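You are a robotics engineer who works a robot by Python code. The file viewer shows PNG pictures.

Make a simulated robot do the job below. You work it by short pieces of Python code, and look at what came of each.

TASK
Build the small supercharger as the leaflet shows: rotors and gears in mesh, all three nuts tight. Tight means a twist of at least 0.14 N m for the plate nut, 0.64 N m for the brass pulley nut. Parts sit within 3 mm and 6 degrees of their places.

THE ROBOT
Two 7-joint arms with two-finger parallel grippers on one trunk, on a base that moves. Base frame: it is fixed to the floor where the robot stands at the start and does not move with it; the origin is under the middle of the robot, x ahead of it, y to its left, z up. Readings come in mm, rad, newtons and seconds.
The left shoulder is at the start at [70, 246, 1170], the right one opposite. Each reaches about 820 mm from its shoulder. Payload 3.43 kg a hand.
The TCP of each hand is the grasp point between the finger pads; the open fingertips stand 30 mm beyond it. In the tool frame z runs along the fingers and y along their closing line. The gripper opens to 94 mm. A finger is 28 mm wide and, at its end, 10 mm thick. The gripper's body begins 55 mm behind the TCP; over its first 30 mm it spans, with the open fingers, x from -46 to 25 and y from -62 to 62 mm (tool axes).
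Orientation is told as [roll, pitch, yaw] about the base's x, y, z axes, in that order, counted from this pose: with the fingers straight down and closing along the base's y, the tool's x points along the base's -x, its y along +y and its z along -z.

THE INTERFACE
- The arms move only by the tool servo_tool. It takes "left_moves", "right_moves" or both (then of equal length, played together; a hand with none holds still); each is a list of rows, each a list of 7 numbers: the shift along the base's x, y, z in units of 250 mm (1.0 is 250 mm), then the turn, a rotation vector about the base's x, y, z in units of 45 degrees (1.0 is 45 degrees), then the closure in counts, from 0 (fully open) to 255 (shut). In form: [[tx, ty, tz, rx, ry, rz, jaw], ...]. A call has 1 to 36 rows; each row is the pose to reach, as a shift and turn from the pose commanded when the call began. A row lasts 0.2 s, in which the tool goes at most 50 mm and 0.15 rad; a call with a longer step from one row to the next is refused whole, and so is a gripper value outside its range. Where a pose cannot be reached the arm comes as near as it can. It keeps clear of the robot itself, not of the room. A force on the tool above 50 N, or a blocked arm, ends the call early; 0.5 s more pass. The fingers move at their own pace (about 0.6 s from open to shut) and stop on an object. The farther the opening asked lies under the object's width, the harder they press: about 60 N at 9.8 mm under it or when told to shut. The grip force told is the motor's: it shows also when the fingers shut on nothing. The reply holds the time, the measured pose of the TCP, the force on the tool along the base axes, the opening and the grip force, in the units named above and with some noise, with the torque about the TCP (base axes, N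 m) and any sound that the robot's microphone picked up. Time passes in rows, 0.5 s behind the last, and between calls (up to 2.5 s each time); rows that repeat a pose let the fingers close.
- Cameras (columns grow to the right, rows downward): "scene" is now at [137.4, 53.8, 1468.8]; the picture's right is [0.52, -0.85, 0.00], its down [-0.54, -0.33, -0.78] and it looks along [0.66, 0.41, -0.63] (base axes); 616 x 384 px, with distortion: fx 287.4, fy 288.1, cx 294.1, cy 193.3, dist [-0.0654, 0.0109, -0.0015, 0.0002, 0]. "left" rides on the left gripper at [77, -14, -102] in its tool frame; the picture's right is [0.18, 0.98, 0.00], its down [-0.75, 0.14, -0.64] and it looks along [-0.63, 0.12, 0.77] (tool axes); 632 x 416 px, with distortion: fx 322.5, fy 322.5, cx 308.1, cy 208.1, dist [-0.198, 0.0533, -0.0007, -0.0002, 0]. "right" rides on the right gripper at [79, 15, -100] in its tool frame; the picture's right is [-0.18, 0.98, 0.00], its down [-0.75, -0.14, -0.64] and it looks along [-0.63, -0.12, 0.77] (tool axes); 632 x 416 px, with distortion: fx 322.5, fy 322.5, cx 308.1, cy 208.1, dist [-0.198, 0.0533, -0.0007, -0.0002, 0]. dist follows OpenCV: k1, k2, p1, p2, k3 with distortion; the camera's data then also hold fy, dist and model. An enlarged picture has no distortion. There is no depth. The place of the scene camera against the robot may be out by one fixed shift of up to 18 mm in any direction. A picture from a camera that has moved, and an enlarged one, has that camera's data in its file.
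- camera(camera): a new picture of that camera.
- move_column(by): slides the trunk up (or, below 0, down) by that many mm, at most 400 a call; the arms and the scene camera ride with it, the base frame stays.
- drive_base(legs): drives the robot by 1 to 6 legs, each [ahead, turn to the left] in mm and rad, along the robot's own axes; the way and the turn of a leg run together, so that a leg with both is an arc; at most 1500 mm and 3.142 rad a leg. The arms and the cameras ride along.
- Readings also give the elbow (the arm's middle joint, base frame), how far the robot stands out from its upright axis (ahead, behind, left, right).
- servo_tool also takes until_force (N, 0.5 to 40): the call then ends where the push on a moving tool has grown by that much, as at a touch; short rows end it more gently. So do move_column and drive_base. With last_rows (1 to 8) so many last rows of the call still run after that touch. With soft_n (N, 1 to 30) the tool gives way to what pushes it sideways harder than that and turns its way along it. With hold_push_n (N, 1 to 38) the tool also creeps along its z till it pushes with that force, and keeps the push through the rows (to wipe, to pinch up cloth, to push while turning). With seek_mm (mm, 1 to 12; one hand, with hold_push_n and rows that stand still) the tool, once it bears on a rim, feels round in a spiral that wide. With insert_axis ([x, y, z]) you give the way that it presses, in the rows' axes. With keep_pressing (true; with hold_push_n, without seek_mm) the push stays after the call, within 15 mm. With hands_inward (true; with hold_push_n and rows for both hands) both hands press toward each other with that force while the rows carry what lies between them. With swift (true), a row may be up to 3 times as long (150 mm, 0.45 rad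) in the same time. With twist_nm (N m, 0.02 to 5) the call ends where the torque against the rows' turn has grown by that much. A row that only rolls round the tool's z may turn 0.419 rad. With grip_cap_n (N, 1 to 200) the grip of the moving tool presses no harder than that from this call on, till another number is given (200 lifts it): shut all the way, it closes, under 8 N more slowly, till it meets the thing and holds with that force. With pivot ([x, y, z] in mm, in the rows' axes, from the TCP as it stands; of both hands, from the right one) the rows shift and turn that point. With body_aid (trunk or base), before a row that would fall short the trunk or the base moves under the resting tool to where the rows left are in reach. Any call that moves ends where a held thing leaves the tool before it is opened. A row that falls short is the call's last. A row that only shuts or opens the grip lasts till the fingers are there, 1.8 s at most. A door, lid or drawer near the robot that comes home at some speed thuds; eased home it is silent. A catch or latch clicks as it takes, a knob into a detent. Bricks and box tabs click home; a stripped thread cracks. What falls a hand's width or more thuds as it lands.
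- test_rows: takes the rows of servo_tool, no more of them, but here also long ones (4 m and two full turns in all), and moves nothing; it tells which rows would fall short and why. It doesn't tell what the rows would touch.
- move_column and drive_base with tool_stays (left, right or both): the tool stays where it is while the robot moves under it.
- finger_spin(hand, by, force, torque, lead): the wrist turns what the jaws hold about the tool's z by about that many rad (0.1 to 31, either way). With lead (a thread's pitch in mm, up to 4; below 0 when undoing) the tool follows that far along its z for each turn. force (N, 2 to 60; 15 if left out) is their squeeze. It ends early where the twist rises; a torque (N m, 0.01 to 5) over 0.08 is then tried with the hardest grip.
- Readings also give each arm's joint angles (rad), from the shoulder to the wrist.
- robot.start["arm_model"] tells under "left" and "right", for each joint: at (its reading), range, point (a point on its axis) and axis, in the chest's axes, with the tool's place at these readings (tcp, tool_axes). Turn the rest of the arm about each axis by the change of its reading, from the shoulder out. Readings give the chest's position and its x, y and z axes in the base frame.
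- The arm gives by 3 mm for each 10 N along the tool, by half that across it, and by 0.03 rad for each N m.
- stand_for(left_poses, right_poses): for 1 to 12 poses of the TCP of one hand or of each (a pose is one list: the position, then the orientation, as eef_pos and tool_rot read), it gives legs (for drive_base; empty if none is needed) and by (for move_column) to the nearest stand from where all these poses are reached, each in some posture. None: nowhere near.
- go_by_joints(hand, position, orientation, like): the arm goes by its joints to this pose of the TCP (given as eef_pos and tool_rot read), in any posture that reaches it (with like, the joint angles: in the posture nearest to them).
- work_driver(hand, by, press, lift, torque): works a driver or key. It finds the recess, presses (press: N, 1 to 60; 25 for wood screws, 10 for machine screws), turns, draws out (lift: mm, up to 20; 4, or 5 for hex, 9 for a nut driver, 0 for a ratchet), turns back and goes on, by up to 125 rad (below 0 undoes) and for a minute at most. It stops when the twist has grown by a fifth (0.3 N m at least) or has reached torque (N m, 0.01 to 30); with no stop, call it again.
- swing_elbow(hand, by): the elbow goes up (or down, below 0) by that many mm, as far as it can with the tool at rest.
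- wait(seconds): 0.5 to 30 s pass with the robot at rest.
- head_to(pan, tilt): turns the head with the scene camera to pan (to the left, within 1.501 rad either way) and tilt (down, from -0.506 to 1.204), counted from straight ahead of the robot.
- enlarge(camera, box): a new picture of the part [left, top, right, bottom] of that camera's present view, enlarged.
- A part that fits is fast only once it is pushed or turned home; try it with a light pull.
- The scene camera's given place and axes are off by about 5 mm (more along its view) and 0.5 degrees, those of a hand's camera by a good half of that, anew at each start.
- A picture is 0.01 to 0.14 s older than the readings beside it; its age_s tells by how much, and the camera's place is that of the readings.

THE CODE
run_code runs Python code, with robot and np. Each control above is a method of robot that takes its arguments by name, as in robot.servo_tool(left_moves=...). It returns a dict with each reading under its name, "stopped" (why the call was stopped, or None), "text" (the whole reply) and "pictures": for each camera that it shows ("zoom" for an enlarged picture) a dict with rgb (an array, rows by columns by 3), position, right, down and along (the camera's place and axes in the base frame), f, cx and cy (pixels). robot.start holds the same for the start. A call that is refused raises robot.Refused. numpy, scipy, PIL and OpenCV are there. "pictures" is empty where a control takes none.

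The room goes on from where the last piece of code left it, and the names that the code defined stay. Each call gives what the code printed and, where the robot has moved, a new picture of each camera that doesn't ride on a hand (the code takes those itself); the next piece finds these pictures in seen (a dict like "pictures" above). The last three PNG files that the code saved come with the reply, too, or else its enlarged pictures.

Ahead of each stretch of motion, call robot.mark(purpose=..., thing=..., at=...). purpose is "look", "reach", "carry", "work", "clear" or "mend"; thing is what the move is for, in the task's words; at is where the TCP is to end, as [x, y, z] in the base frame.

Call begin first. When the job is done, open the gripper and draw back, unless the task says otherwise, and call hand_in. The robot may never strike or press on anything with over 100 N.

Request:
begin()

```text
The code runs in /workdir/runs/start0.
t: 0.0
left_eef_pos: [406.2, 423.9, 1175.5]
left_tool_rot: [0.0, 0.0, 0.0]
left_wrist_force: [-0.5, 0.2, -0.4]
left_ft_torque: [0.02, -0.01, 0.0]
left_opening: 94.0
left_gripper_force: 0.1
left_joint angles: [2.66, 1.408, 0.962, 1.84, 0.78, 2.615, 2.505]
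left_elbow: [116.3, 527.1, 1225.3]
right_eef_pos: [520.1, -390.9, 1232.4]
right_tool_rot: [0.0, 0.0, 0.001]
right_wrist_force: [0.2, 0.1, -0.1]
right_ft_torque: [-0.01, 0.03, 0.04]
right_opening: 94.0
right_gripper_force: 0.1
right_joint angles: [2.529, 0.866, 0.864, 1.283, 1.253, 2.292, 2.574]
right_elbow: [203.0, -451.7, 1325.1]
trunk travel left (down, up): [-750.0, 90.0]
robot x, y, heading: [-1.2, -2.7, 0.003]
stands out: [578.0, 272.0, 594.0, 528.0]
chest position: [-0.0, 0.3, 1169.2]
chest axes: [[1.0, 0.0, -0.0001], [0.0, 1.0, 0.0], [0.0001, 0.0, 1.0]]
head pan, tilt: [0.552, 0.679]
at 0 s; pictures: scene
```

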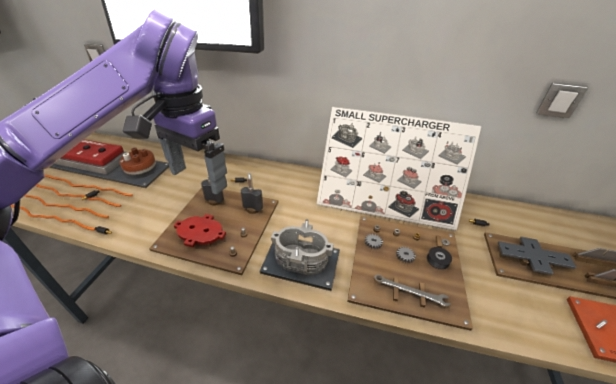

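```python
from PIL import Image
import cv2, json
print(robot.start.keys())
print(json.dumps(robot.start['arm_model'])[:3000])
s=robot.start['pictures']['scene']
print({k:v for k,v in s.items() if k!='rgb'})
def save(p,name,scale=1):
    im=Image.fromarray(p['rgb'])
    if scale!=1: im=im.resize((int(im.width*scale),int(im.height*scale)),Image.LANCZOS)
    im.save(name)
r=robot.enlarge(camera='scene',box=[310,100,490,235]); z=r['pictures']['zoom']; print(z['rgb'].shape,{k:v for k,v in z.items() if k!='rgb'})
save(z,'a.png',2)
```

```text
dict_keys(['stopped', 'text', 't', 'left_eef_pos', 'left_tool_rot', 'left_wrist_force', 'left_ft_torque', 'left_opening', 'left_gripper_force', 'left_joint angles', 'left_elbow', 'right_eef_pos', 'right_tool_rot', 'right_wrist_force', 'right_ft_torque', 'right_opening', 'right_gripper_force', 'right_joint angles', 'right_elbow', 'trunk travel left (down, up)', 'robot x, y, heading', 'stands out', 'chest position', 'chest axes', 'head pan, tilt', 'pictures', 'arm_model'])
{"left": {"at": [2.65988, 1.40813, 0.9615, 1.83923, 0.78034, 2.61415, 2.50455], "range": [[-1.15192, 2.96706], [-0.40143, 2.56563], [-2.56563, 2.56563], [0.03491, 2.51327], [-2.86234, 2.86234], [-2.86234, 2.86234], [-3.00197, 3.00197]], "point": [[69.9, 177.0, 0.1], [69.9, 246.2, 0.1], [76.4, 332.0, 12.5], [117.7, 528.0, 55.0], [215.7, 513.5, 105.3], [404.6, 424.8, 195.8], [404.6, 424.8, 140.8]], "axis": [[0.0, -1.0, 0.0], [-0.8862, 0.0, 0.4632], [-0.075, -0.9868, -0.1435], [0.4652, 0.0927, -0.8804], [-0.8306, 0.3898, -0.3978], [-0.5151, 0.6961, 0.5001], [0.0, 0.0, 1.0]], "slides": [false, false, false, false, false, false, false], "tcp": [404.6, 424.8, 5.8], "tool_axes": [[-1.0, -0.0001, 0.0], [-0.0001, 1.0, 0.0], [0.0, 0.0, -1.0]]}, "right": {"at": [2.52811, 0.86533, 0.86376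, 1.28352, 1.2535, 2.29232, 2.57506], "range": [[-1.15192, 2.96706], [-0.40143, 2.56563], [-2.56563, 2.56563], [0.03491, 2.51327], [-2.86234, 2.86234], [-2.86234, 2.86234], [-3.00197, 3.00197]], "point": [[69.9, -177.1, 0.1], [69.9, -246.3, 0.1], [102.3, -312.4, 46.1], [203.6, -452.1, 156.5], [306.9, -450.4, 197.1], [519.5, -391.9, 252.9], [519.5, -391.9, 197.9]], "axis": [[0.0, -1.0, 0.0], [0.8177, 0.0, -0.5756], [0.3732, -0.7613, 0.5302], [-0.3371, 0.4211, 0.842], [0.9347, 0.2571, 0.2456], [0.4656, 0.7304, -0.4998], [0.0004, 0.0002, -1.0]], "slides": [false, false, false, false, false, false, false], "tcp": [519.6, -391.9, 62.9], "tool_axes": [[-1.0, 0.0008, -0.0004], [0.0008, 1.0, 0.0002], [0.0004, 0.0002, -1.0]]}}
{'position': array([ 137.4,   53.8, 1468.8]), 'right': array([ 0.5246, -0.8513,  0.    ]), 'down': array([-0.5352, -0.3298, -0.7777]), 'along': array([ 0.6621,  0.4081, -0.6286]), 'f': 287.4, 'cx': 294.1, 'cy': 193.3, 'fy': 288.1, 'dist': array([-0.0654,  0.0109, -0.0015,  0.0002,  0.    ]), 'model': 'radial', 'age_s': 0.04}
(385, 616, 3) {'position': array([ 137.4,   53.8, 1468.8]), 'right': array([ 0.5246, -0.8513,  0.    ]), 'down': array([-0.5352, -0.3298, -0.7777]), 'along': array([ 0.6621,  0.4081, -0.6286]), 'f': 794.5, 'cx': 5.5, 'cy': 265.7, 'age_s': 0.04}
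at 0 s; pictures: a.png
```

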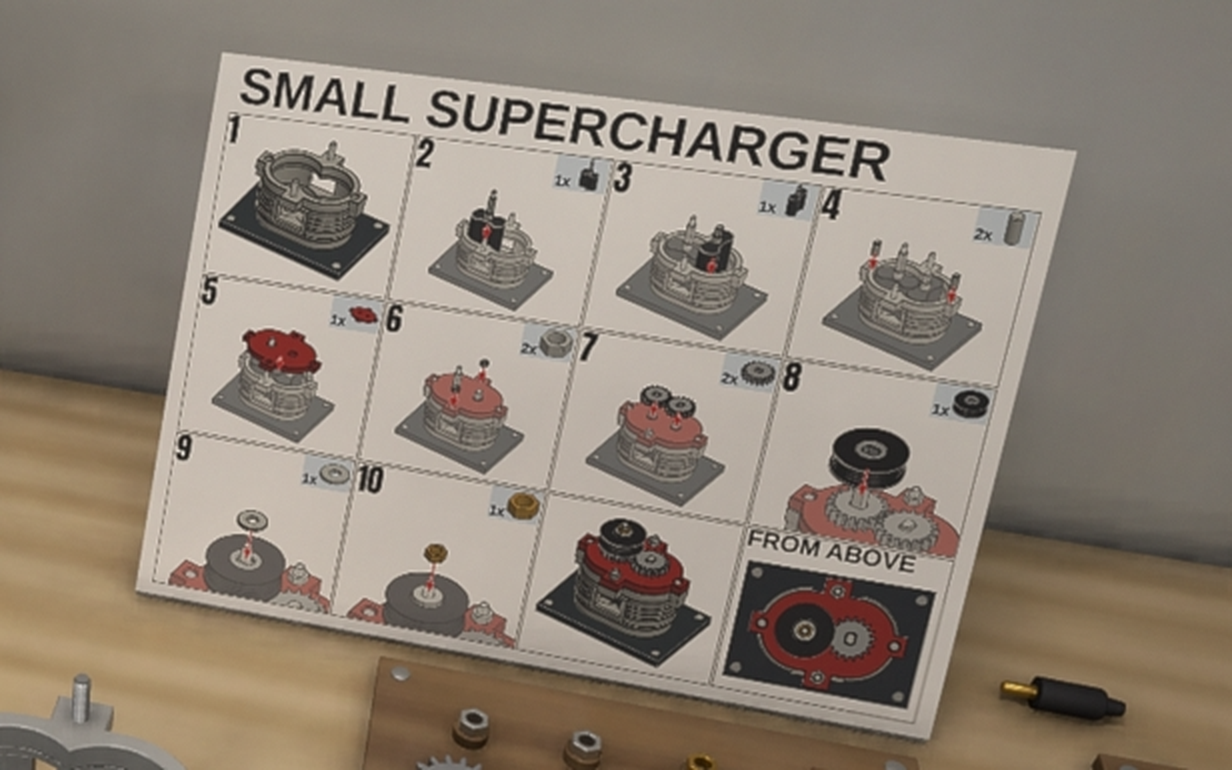

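```python
def zoom(cam,box,name=None,scale=2):
    z=robot.enlarge(camera=cam,box=list(box))['pictures']['zoom']
    if name: save(z,name,scale)
    return z
zoom('scene',[325,112,405,162],'a.png');zoom('scene',[400,120,480,170],'b.png');zoom('scene',[318,145,398,195],'c.png')
```

```text
at 0 s; pictures: a.png, b.png, c.png
```

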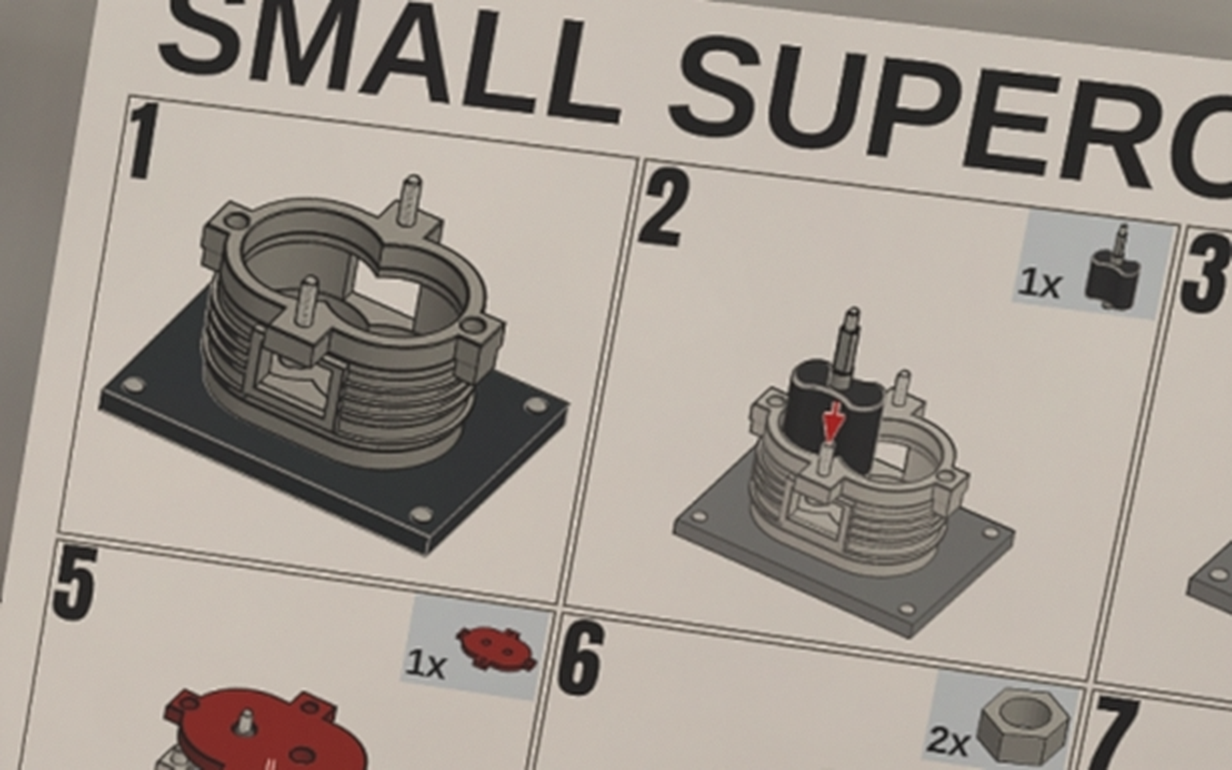

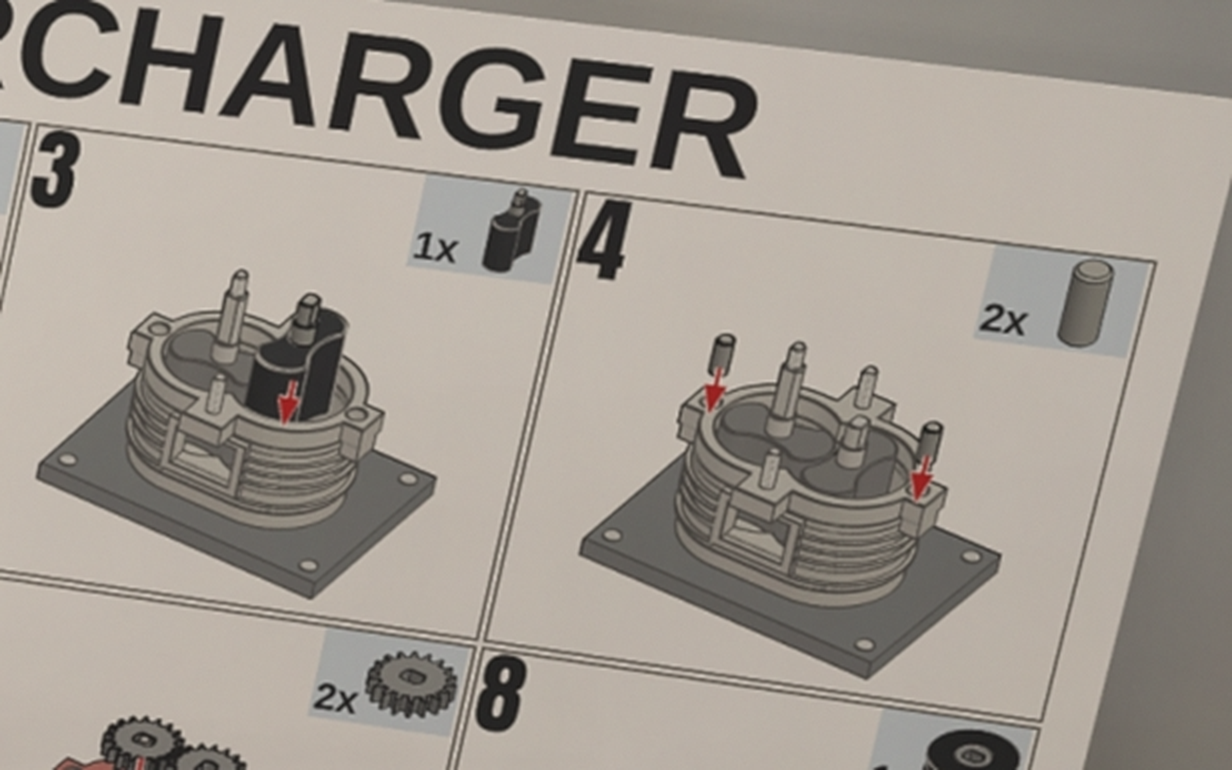

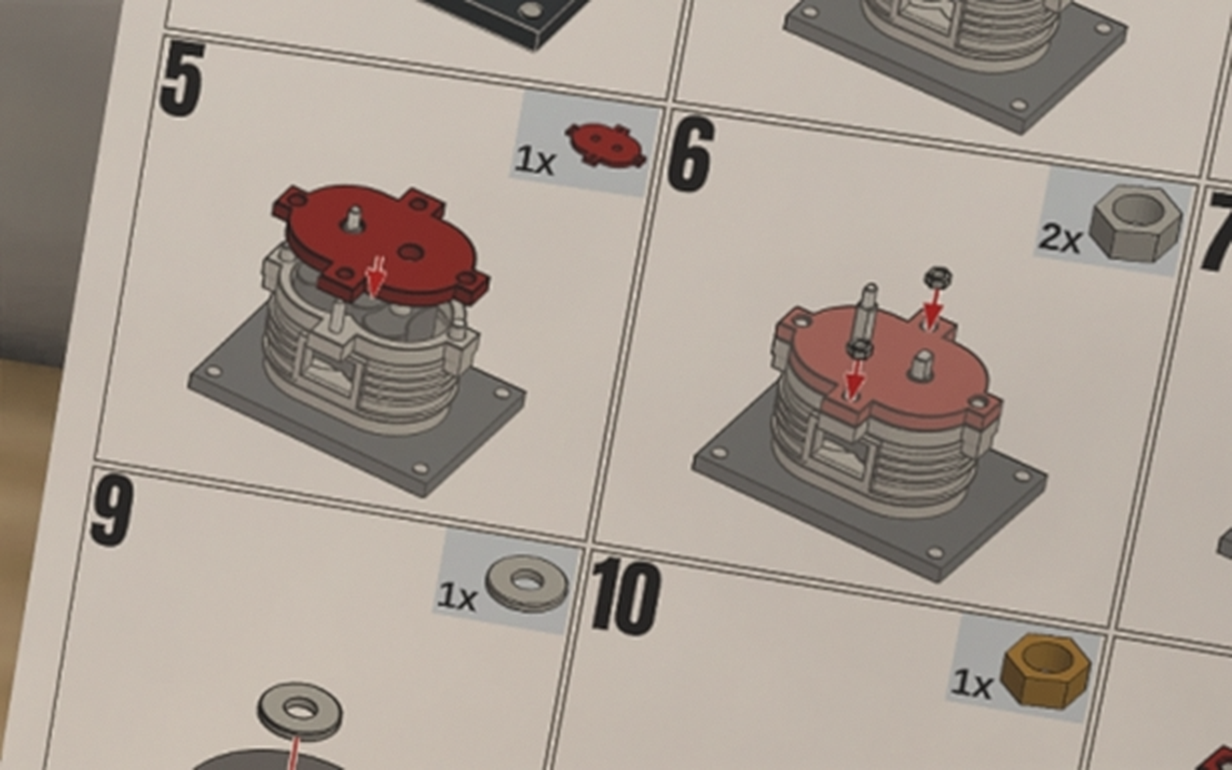

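```python
zoom('scene',[390,155,470,205],'a.png');zoom('scene',[315,172,395,222],'b.png');zoom('scene',[385,182,465,232],'c.png')
```

```text
at 0 s; pictures: a.png, b.png, c.png
```

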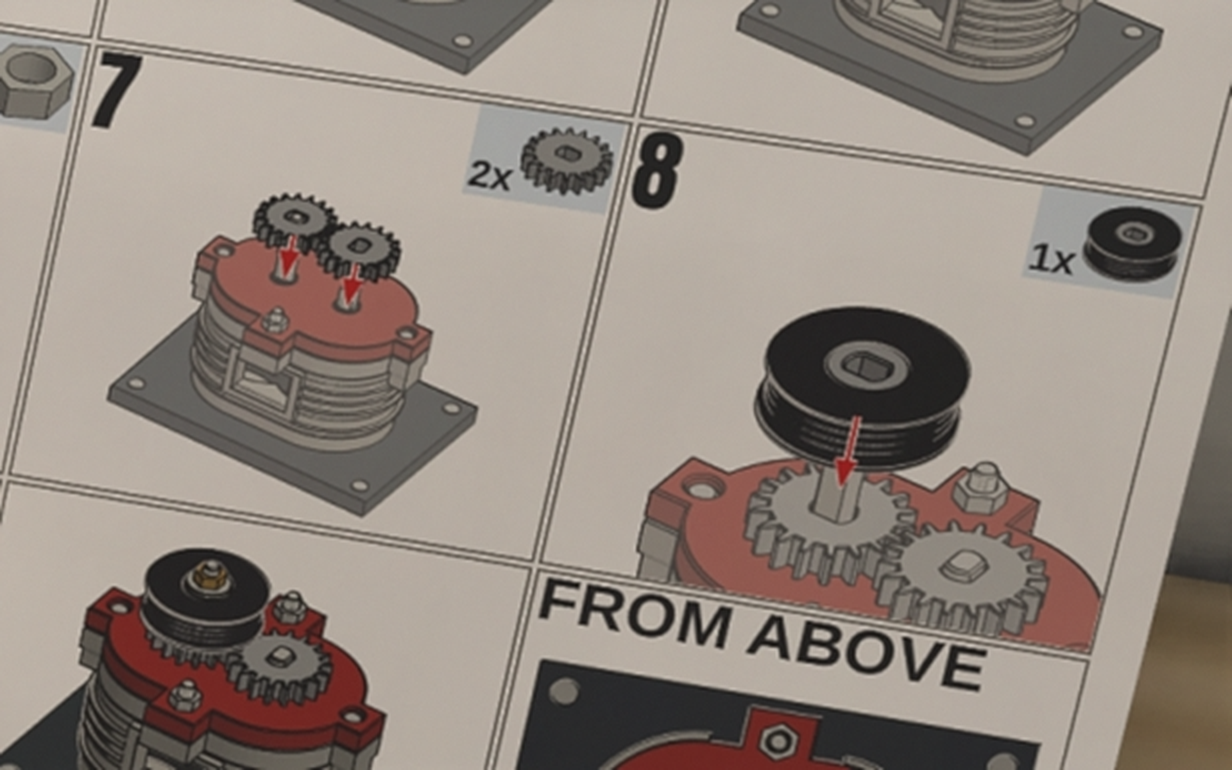

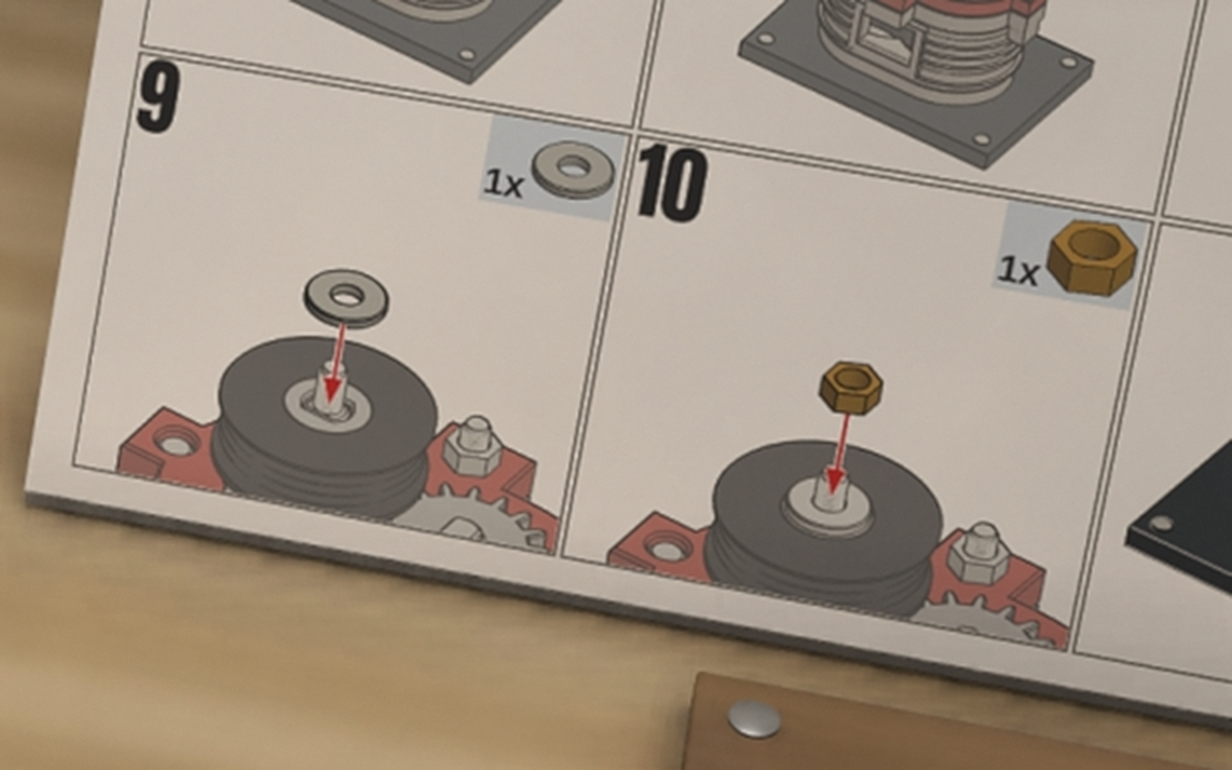

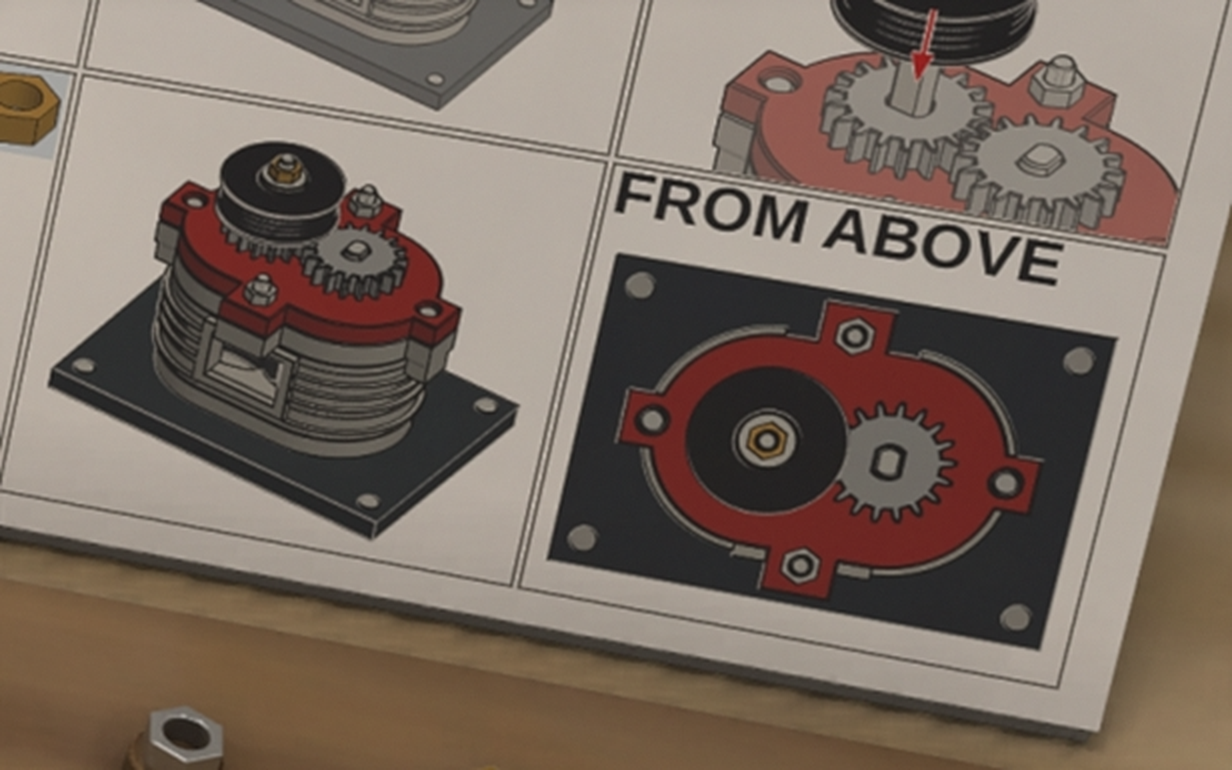

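```python
zA=zoom('scene',[140,170,300,280],'a.png');zB=zoom('scene',[250,210,350,295],'b.png');zC=zoom('scene',[335,210,485,335],'c.png')
```

```text
at 0 s; pictures: a.png, b.png, c.png
```

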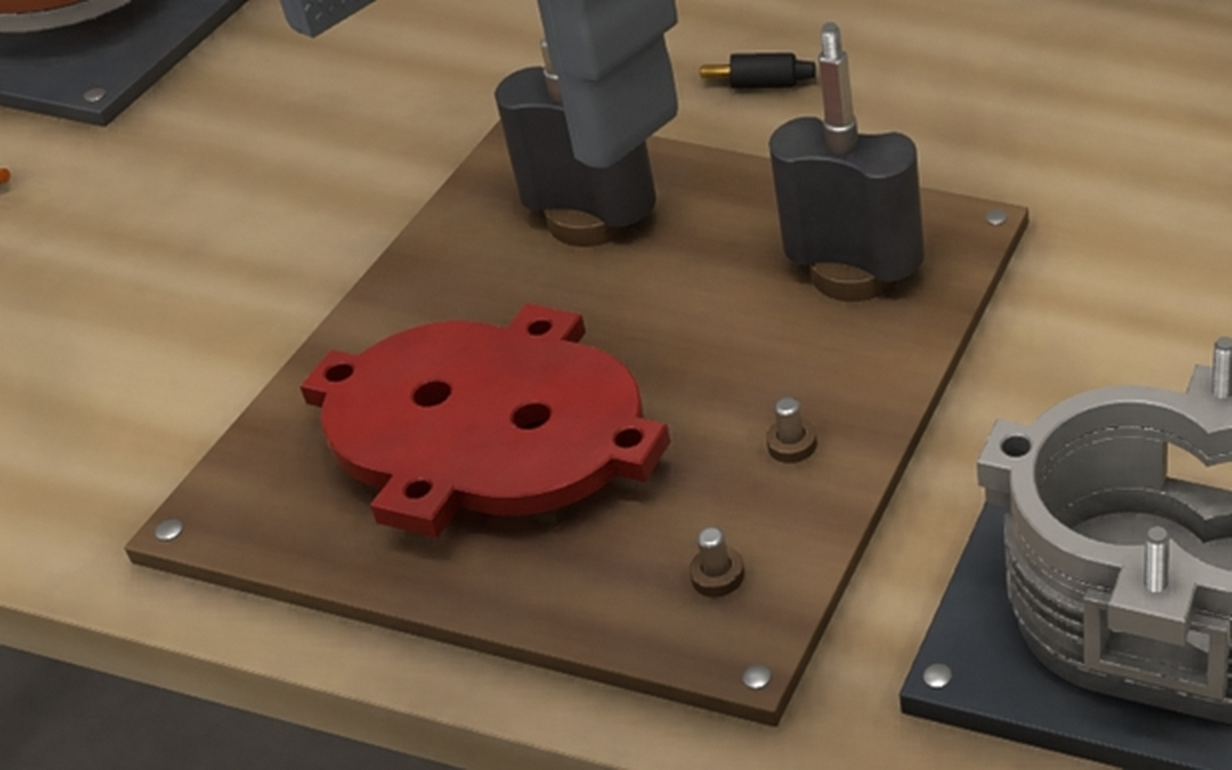

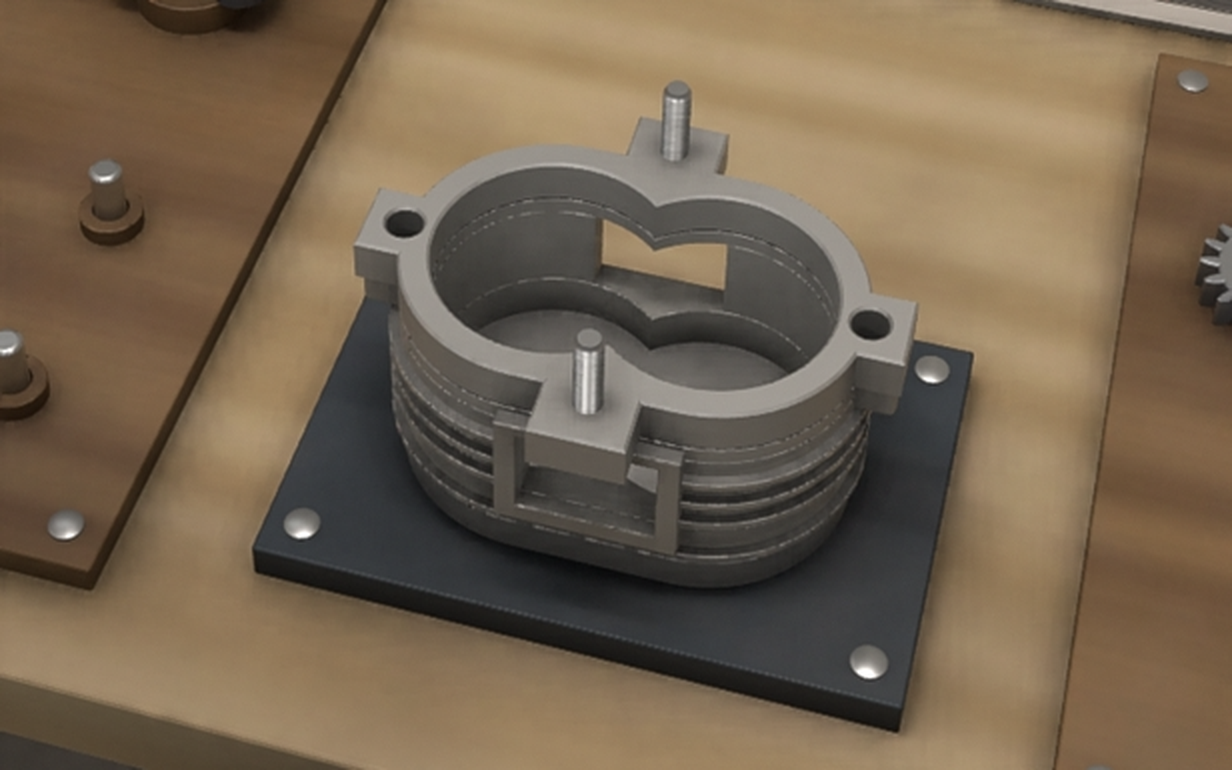

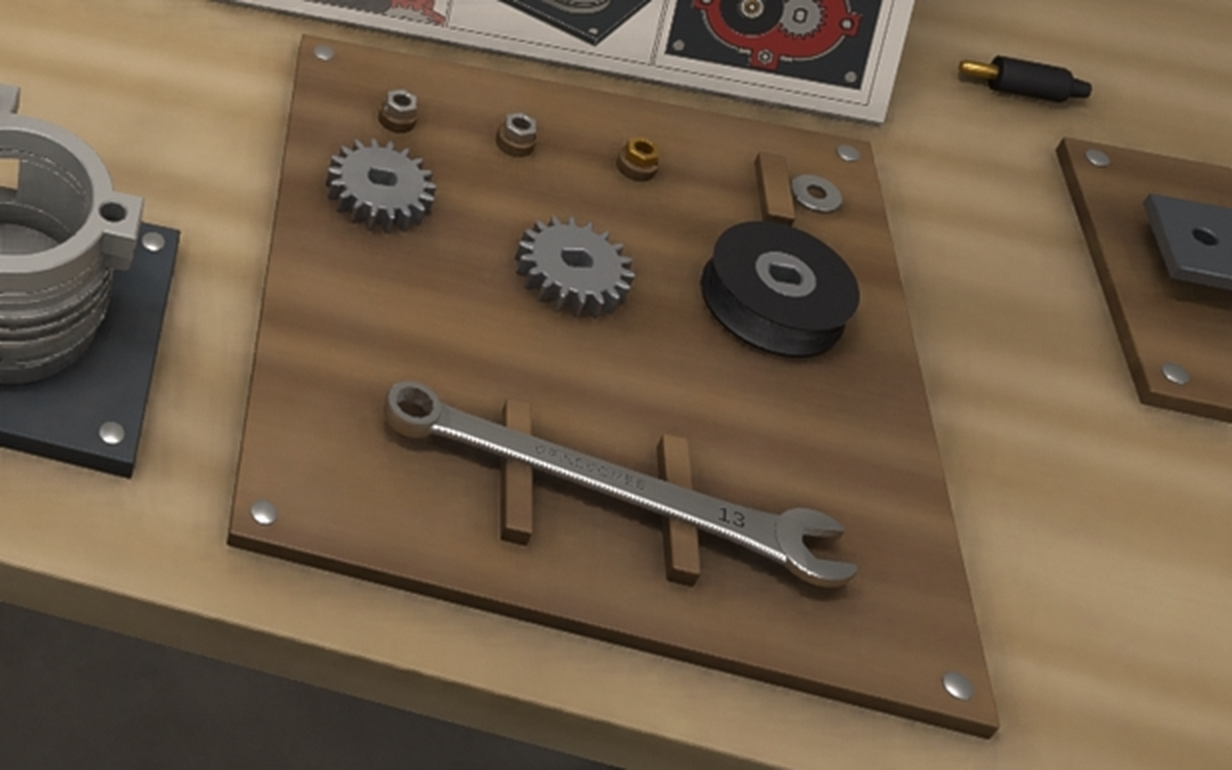

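```python
L0=robot.camera(camera='left')['pictures']['left']; R0=robot.camera(camera='right')['pictures']['right']
save(L0,'a.png',2); save(R0,'b.png',2)
print({k:v for k,v in L0.items() if k!='rgb'});print({k:v for k,v in R0.items() if k!='rgb'})
S0=robot.camera(camera='scene')['pictures']['scene']; save(S0,'c.png',2)
```

```text
{'position': array([ 327.4,  410.7, 1276.7]), 'right': array([-0.1858,  0.9826, -0.0013]), 'down': array([0.7531, 0.1432, 0.642 ]), 'along': array([ 0.6311,  0.1183, -0.7667]), 'f': 322.5, 'cx': 308.1, 'cy': 208.1, 'fy': 322.5, 'dist': array([-0.198 ,  0.0533, -0.0007, -0.0002,  0.    ]), 'model': 'radial', 'age_s': 0.039}
{'position': array([ 440.6, -375.9, 1332.9]), 'right': array([ 1.849e-01,  9.828e-01, -7.000e-04]), 'down': array([ 0.7543, -0.1415,  0.6411]), 'along': array([ 0.63  , -0.1192, -0.7674]), 'f': 322.5, 'cx': 308.1, 'cy': 208.1, 'fy': 322.5, 'dist': array([-0.198 ,  0.0533, -0.0007, -0.0002,  0.    ]), 'model': 'radial', 'age_s': 0.041}
at 0 s; pictures: a.png, b.png, c.png
```

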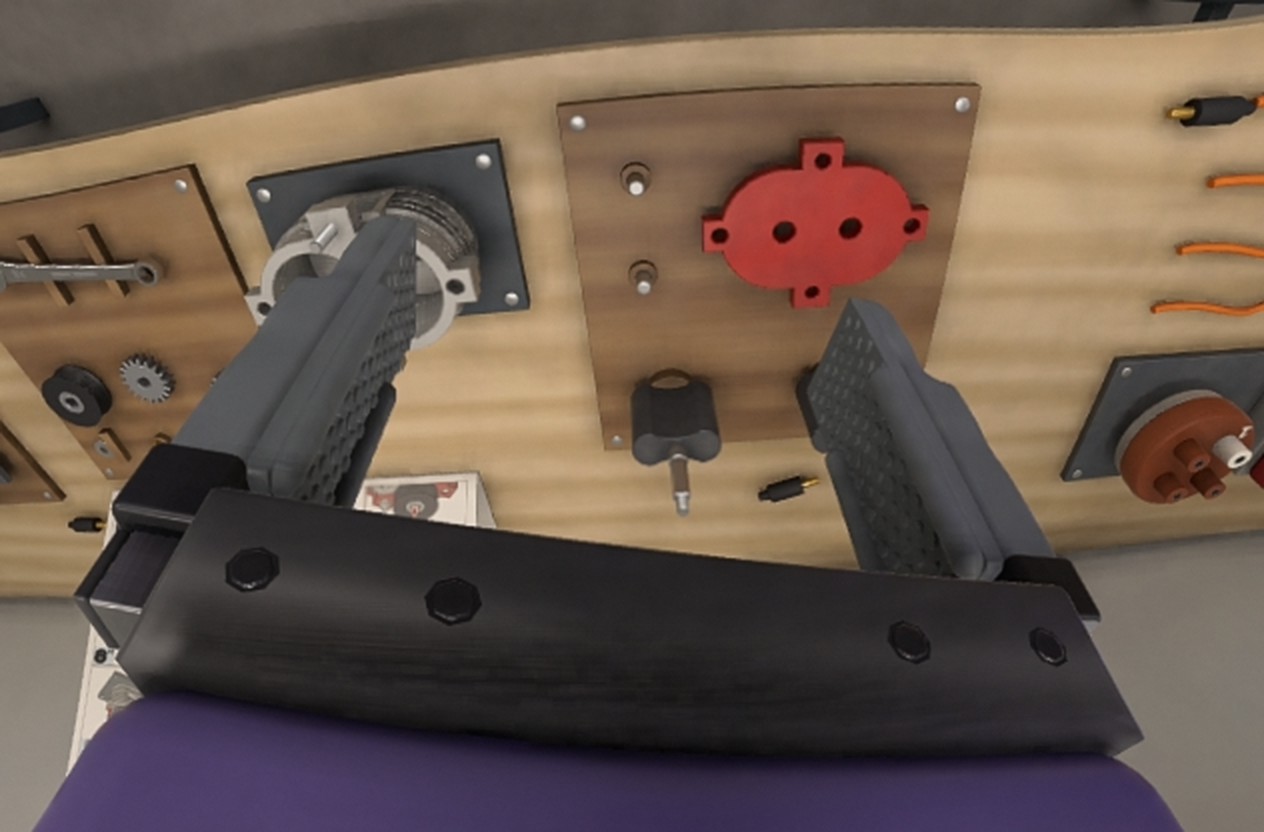

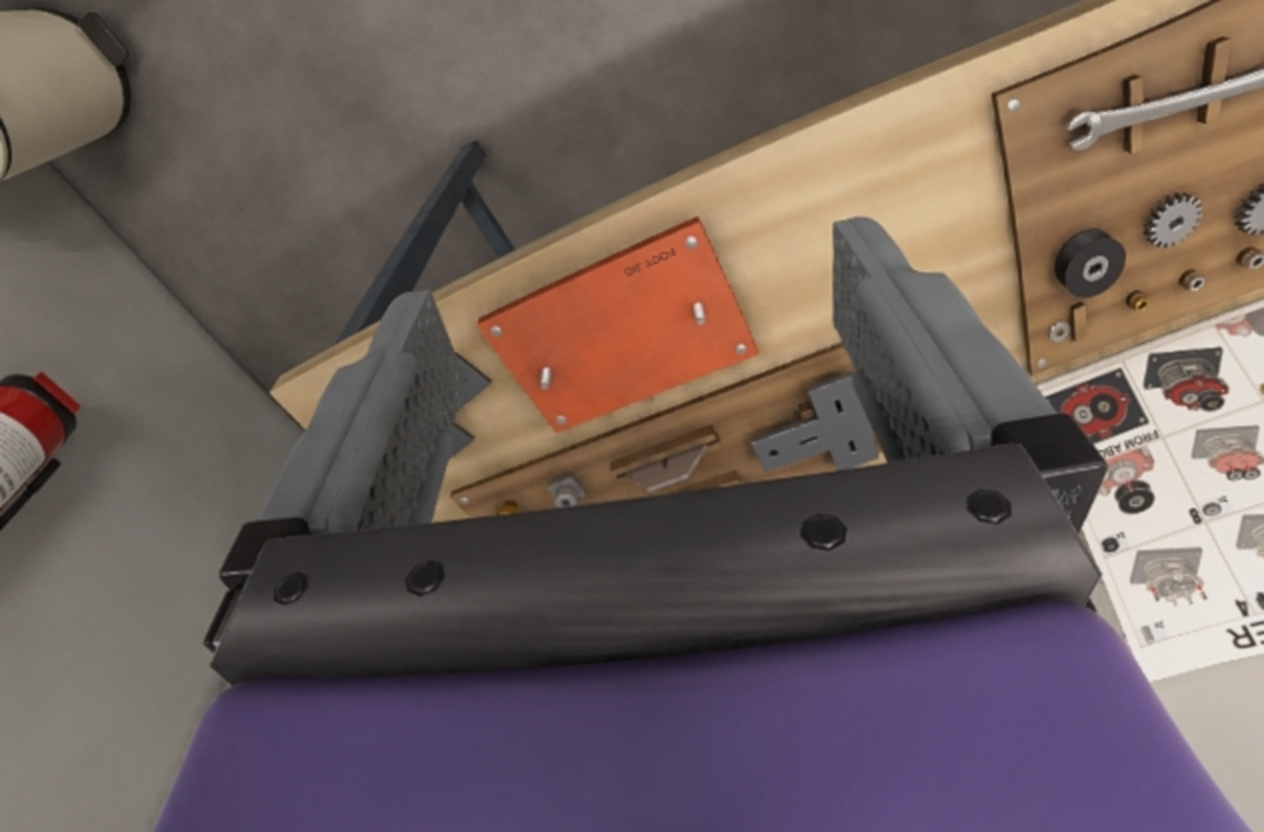

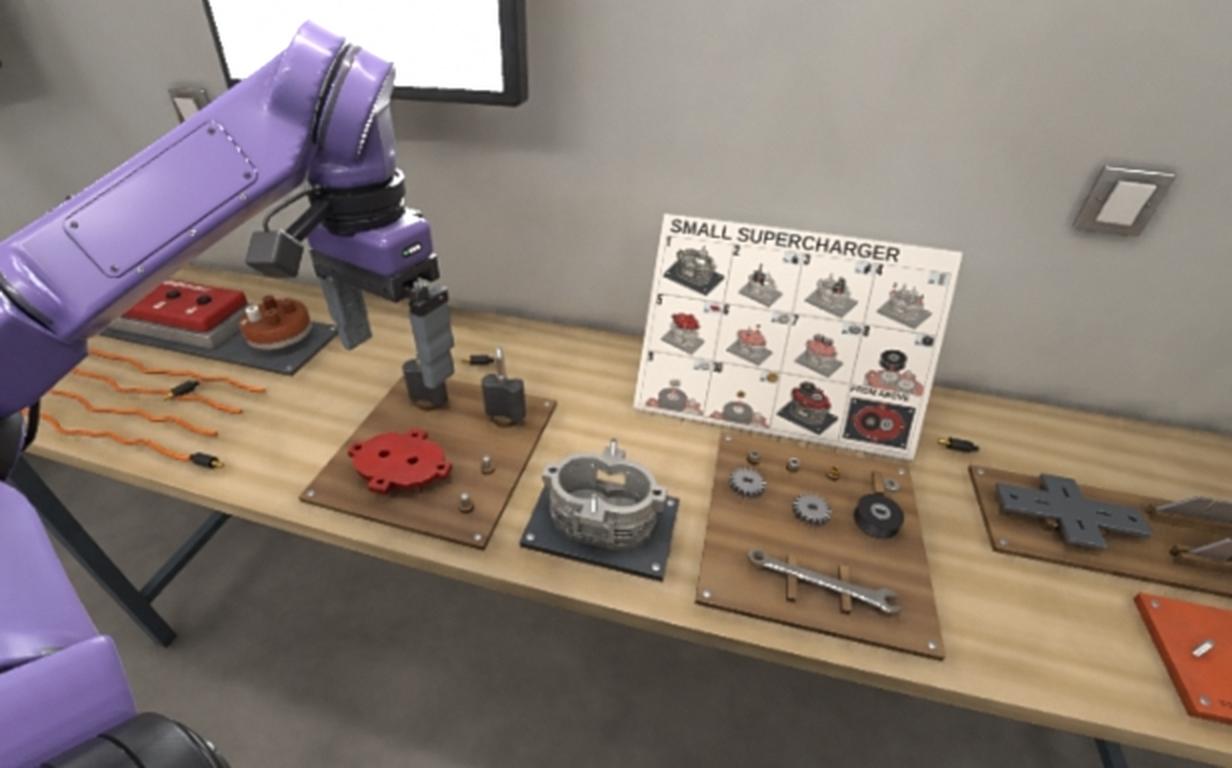

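```python
def ray(p,u,v):
    if 'dist' in p and p.get('dist') is not None:
        K=np.array([[p['f'],0,p['cx']],[0,p.get('fy',p['f']),p['cy']],[0,0,1]])
        x,y=cv2.undistortPointsIter(np.array([[[u,v]]],float),K,np.array(p['dist']),None,None,(cv2.TERM_CRITERIA_COUNT|cv2.TERM_CRITERIA_EPS,100,1e-9))[0,0]
    else:
        x=(u-p['cx'])/p['f'];y=(v-p['cy'])/p['f']
    d=x*np.array(p['right'])+y*np.array(p['down'])+np.array(p['along'])
    return np.array(p['position'],float),d/np.linalg.norm(d)
def r2(p,u,v,s=2): return ray(p,(u+0.5)/s-0.5,(v+0.5)/s-0.5)
def onz(r,z):
    o,d=r; return o+d*(z-o[2])/d[2]
def tri(*rs):
    A=np.zeros((3,3));b=np.zeros(3)
    for o,d in rs:
        M=np.eye(3)-np.outer(d,d);A+=M;b+=M@o
    X=np.linalg.solve(A,b)
    return X,[round(float(np.linalg.norm(np.cross(X-o,d))),2) for o,d in rs]
def proj(p,X):
    X=np.atleast_2d(X)-np.array(p['position'])
    z=X@np.array(p['along']);x=X@np.array(p['right'])/z;y=X@np.array(p['down'])/z
    if 'dist' in p and p.get('dist') is not None:
        k1,k2,p1,p2,k3=p['dist'];r=x*x+y*y;g=1+k1*r+k2*r*r+k3*r**3
        x,y=x*g+2*p1*x*y+p2*(r+2*x*x),y*g+p1*(r+2*y*y)+2*p2*x*y
    return np.c_[p['f']*x+p['cx'],p.get('fy',p['f'])*y+p['cy']]
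np.set_printoptions(precision=2,suppress=True,linewidth=160)
lA=zoom('left',[270,30,500,270],'a.png');lB=zoom('left',[110,60,280,180],'b.png');rC=zoom('right',[480,0,632,200],'c.png')
print(lA['rgb'].shape,rC['rgb'].shape)
```

```text
(415, 632, 3) (415, 632, 3)
at 0 s; pictures: a.png, b.png, c.png
```

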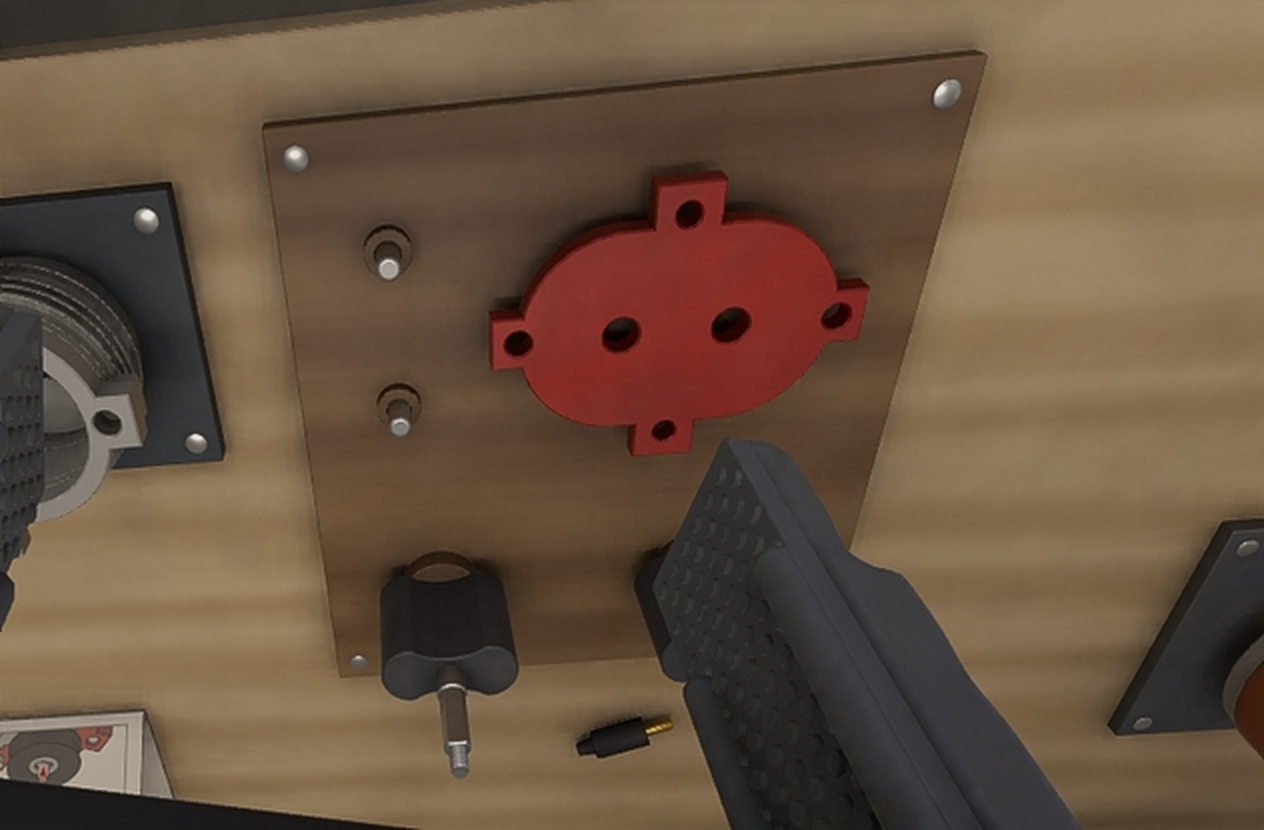

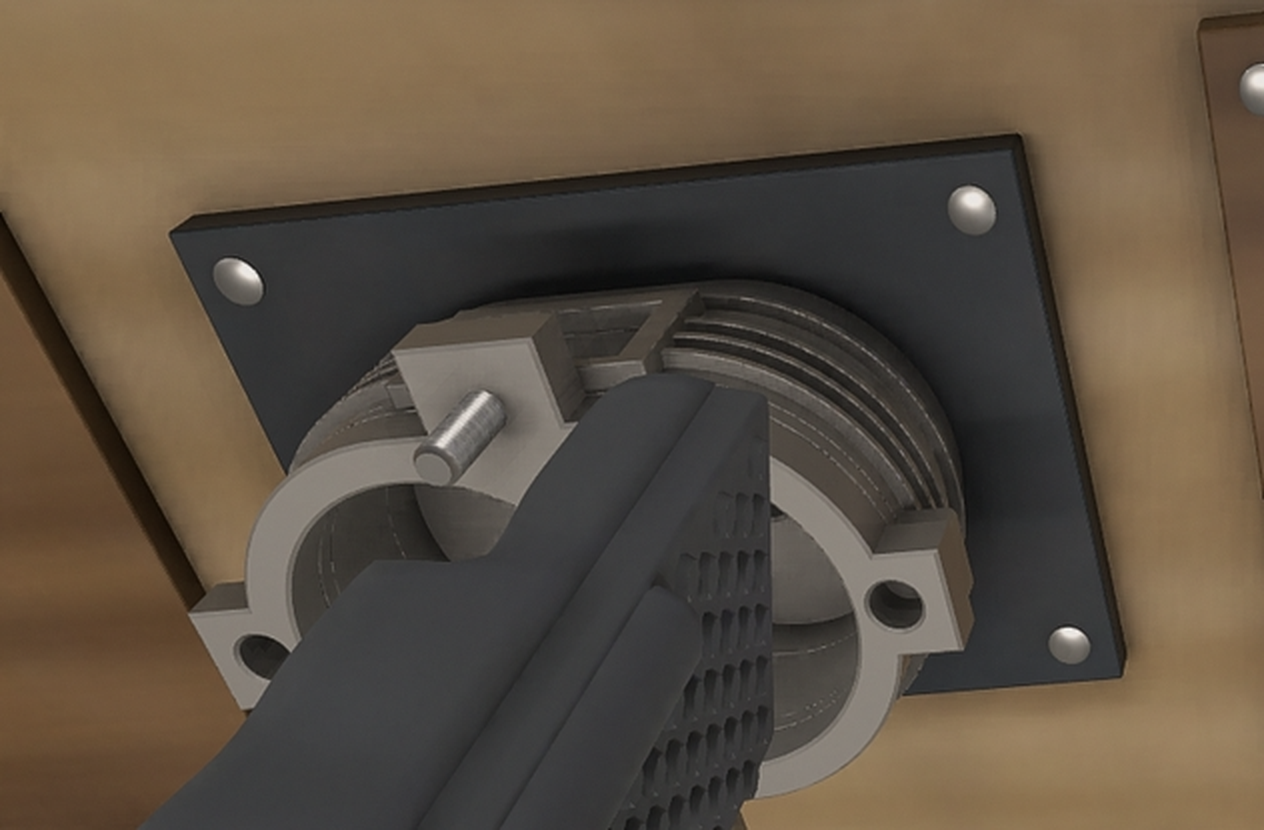

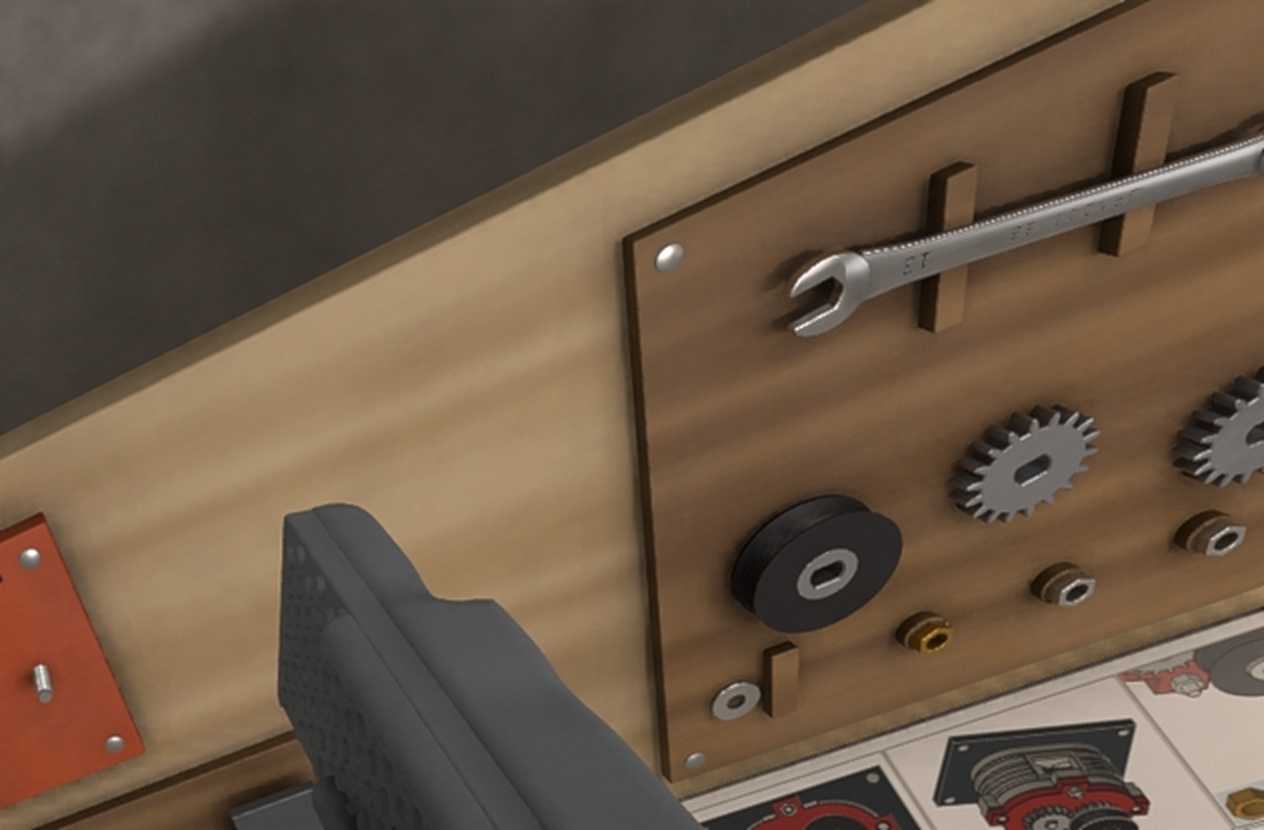

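```python
from scipy.optimize import least_squares
from scipy.spatial.transform import Rotation as Rot
lC=zoom('left',[0,80,130,260],'a.png')
obs={
'A_fl':[(zA,168,529),(lA,947,93)],
'A_fr':[(zA,756,677),(lA,295,158)],
'A_br':[(zA,996,216),(lA,358,662)],
'pin1':[(zA,710,535),(lA,388,268)],
'pin2':[(zA,787,404),(lA,400,426)],
'rotLtop':[(zA,830,27),(lA,460,771)],
'pl_f':[(zA,418,489),(lA,690,213)],
'pl_b':[(zA,539,327),(lA,664,430)],
'pl_l':[(zA,339,372),(lA,836,316)],
'pl_r':[(zA,628,437),(lA,518,343)],
'pl_cl':[(zA,432,392),(lA,731,324)],
'pl_cr':[(zA,531,415),(lA,621,334)],
'B_fl':[(zB,302,523),(lB,971,209)],
'B_fr':[(zB,868,661),(lB,238,280)],
'stud_f':[(zB,589,338),(lB,433,467)],
'dow_l':[(zB,404,222),(lB,896,604)],
'C_fr':[(zC,958,686),(rC,669,257)],
'C_br':[(zC,848,153),(rC,695,761)],
'washer':[(zC,817,191),(rC,736,701)],
'pulley':[(zC,785,273),(rC,828,573)],
'gear2':[(zC,576,257),(rC,1032,470)],
'brass':[(zC,643,149),(rC,936,640)],
'nut2':[(zC,520,122),(rC,1077,591)],
'nut1':[(zC,401,99),(rC,1226,540)],
}
for k,v in obs.items():
    print(k,*tri(*[r2(*o) for o in v]))
```

```text
A_fl [366.95 632.71 883.84] [0.04, 0.04]
A_fr [438.19 405.17 868.56] [2.21, 2.21]
A_br [698.59 479.69 864.74] [3.84, 3.84]
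pin1 [464.93 446.75 894.22] [2.89, 2.89]
pin2 [533.06 466.38 892.61] [3.64, 3.64]
rotLtop [636.87 513.07 996.27] [4.79, 4.79]
pl_f [420.41 550.88 902.56] [1.96, 1.96]
pl_b [507.97 576.03 902.05] [2.89, 2.89]
pl_l [444.13 619.1  909.24] [1.63, 1.63]
pl_r [483.38 504.38 898.5 ] [2.89, 2.89]
pl_cl [456.58 581.87 906.26] [2.48, 2.48]
pl_cr [470.36 542.72 901.93] [2.63, 2.63]
B_fl [473.58 349.38 867.55] [2.67, 2.67]
B_fr [519.38 194.95 863.48] [2.77, 2.77]
stud_f [502.43 273.48 962.86] [3.44, 3.44]
dow_l [528.44 349.14 938.8 ] [3.54, 3.54]
C_fr [ 581.24 -110.89  874.54] [0.44, 0.44]
C_br [829.67 -37.87 875.95] [2.72, 2.72]
washer [794.23 -29.2  877.95] [2.97, 2.97]
pulley [719.05 -22.91 895.54] [2.61, 2.61]
gear2 [693.55  54.9  882.43] [2.72, 2.72]
brass [770.16  45.09 885.99] [3.02, 3.02]
nut2 [756.84  98.42 885.16] [4.01, 4.01]
nut1 [743.32 151.54 883.75] [4.1, 4.1]
at 0 s; pictures: a.png
```

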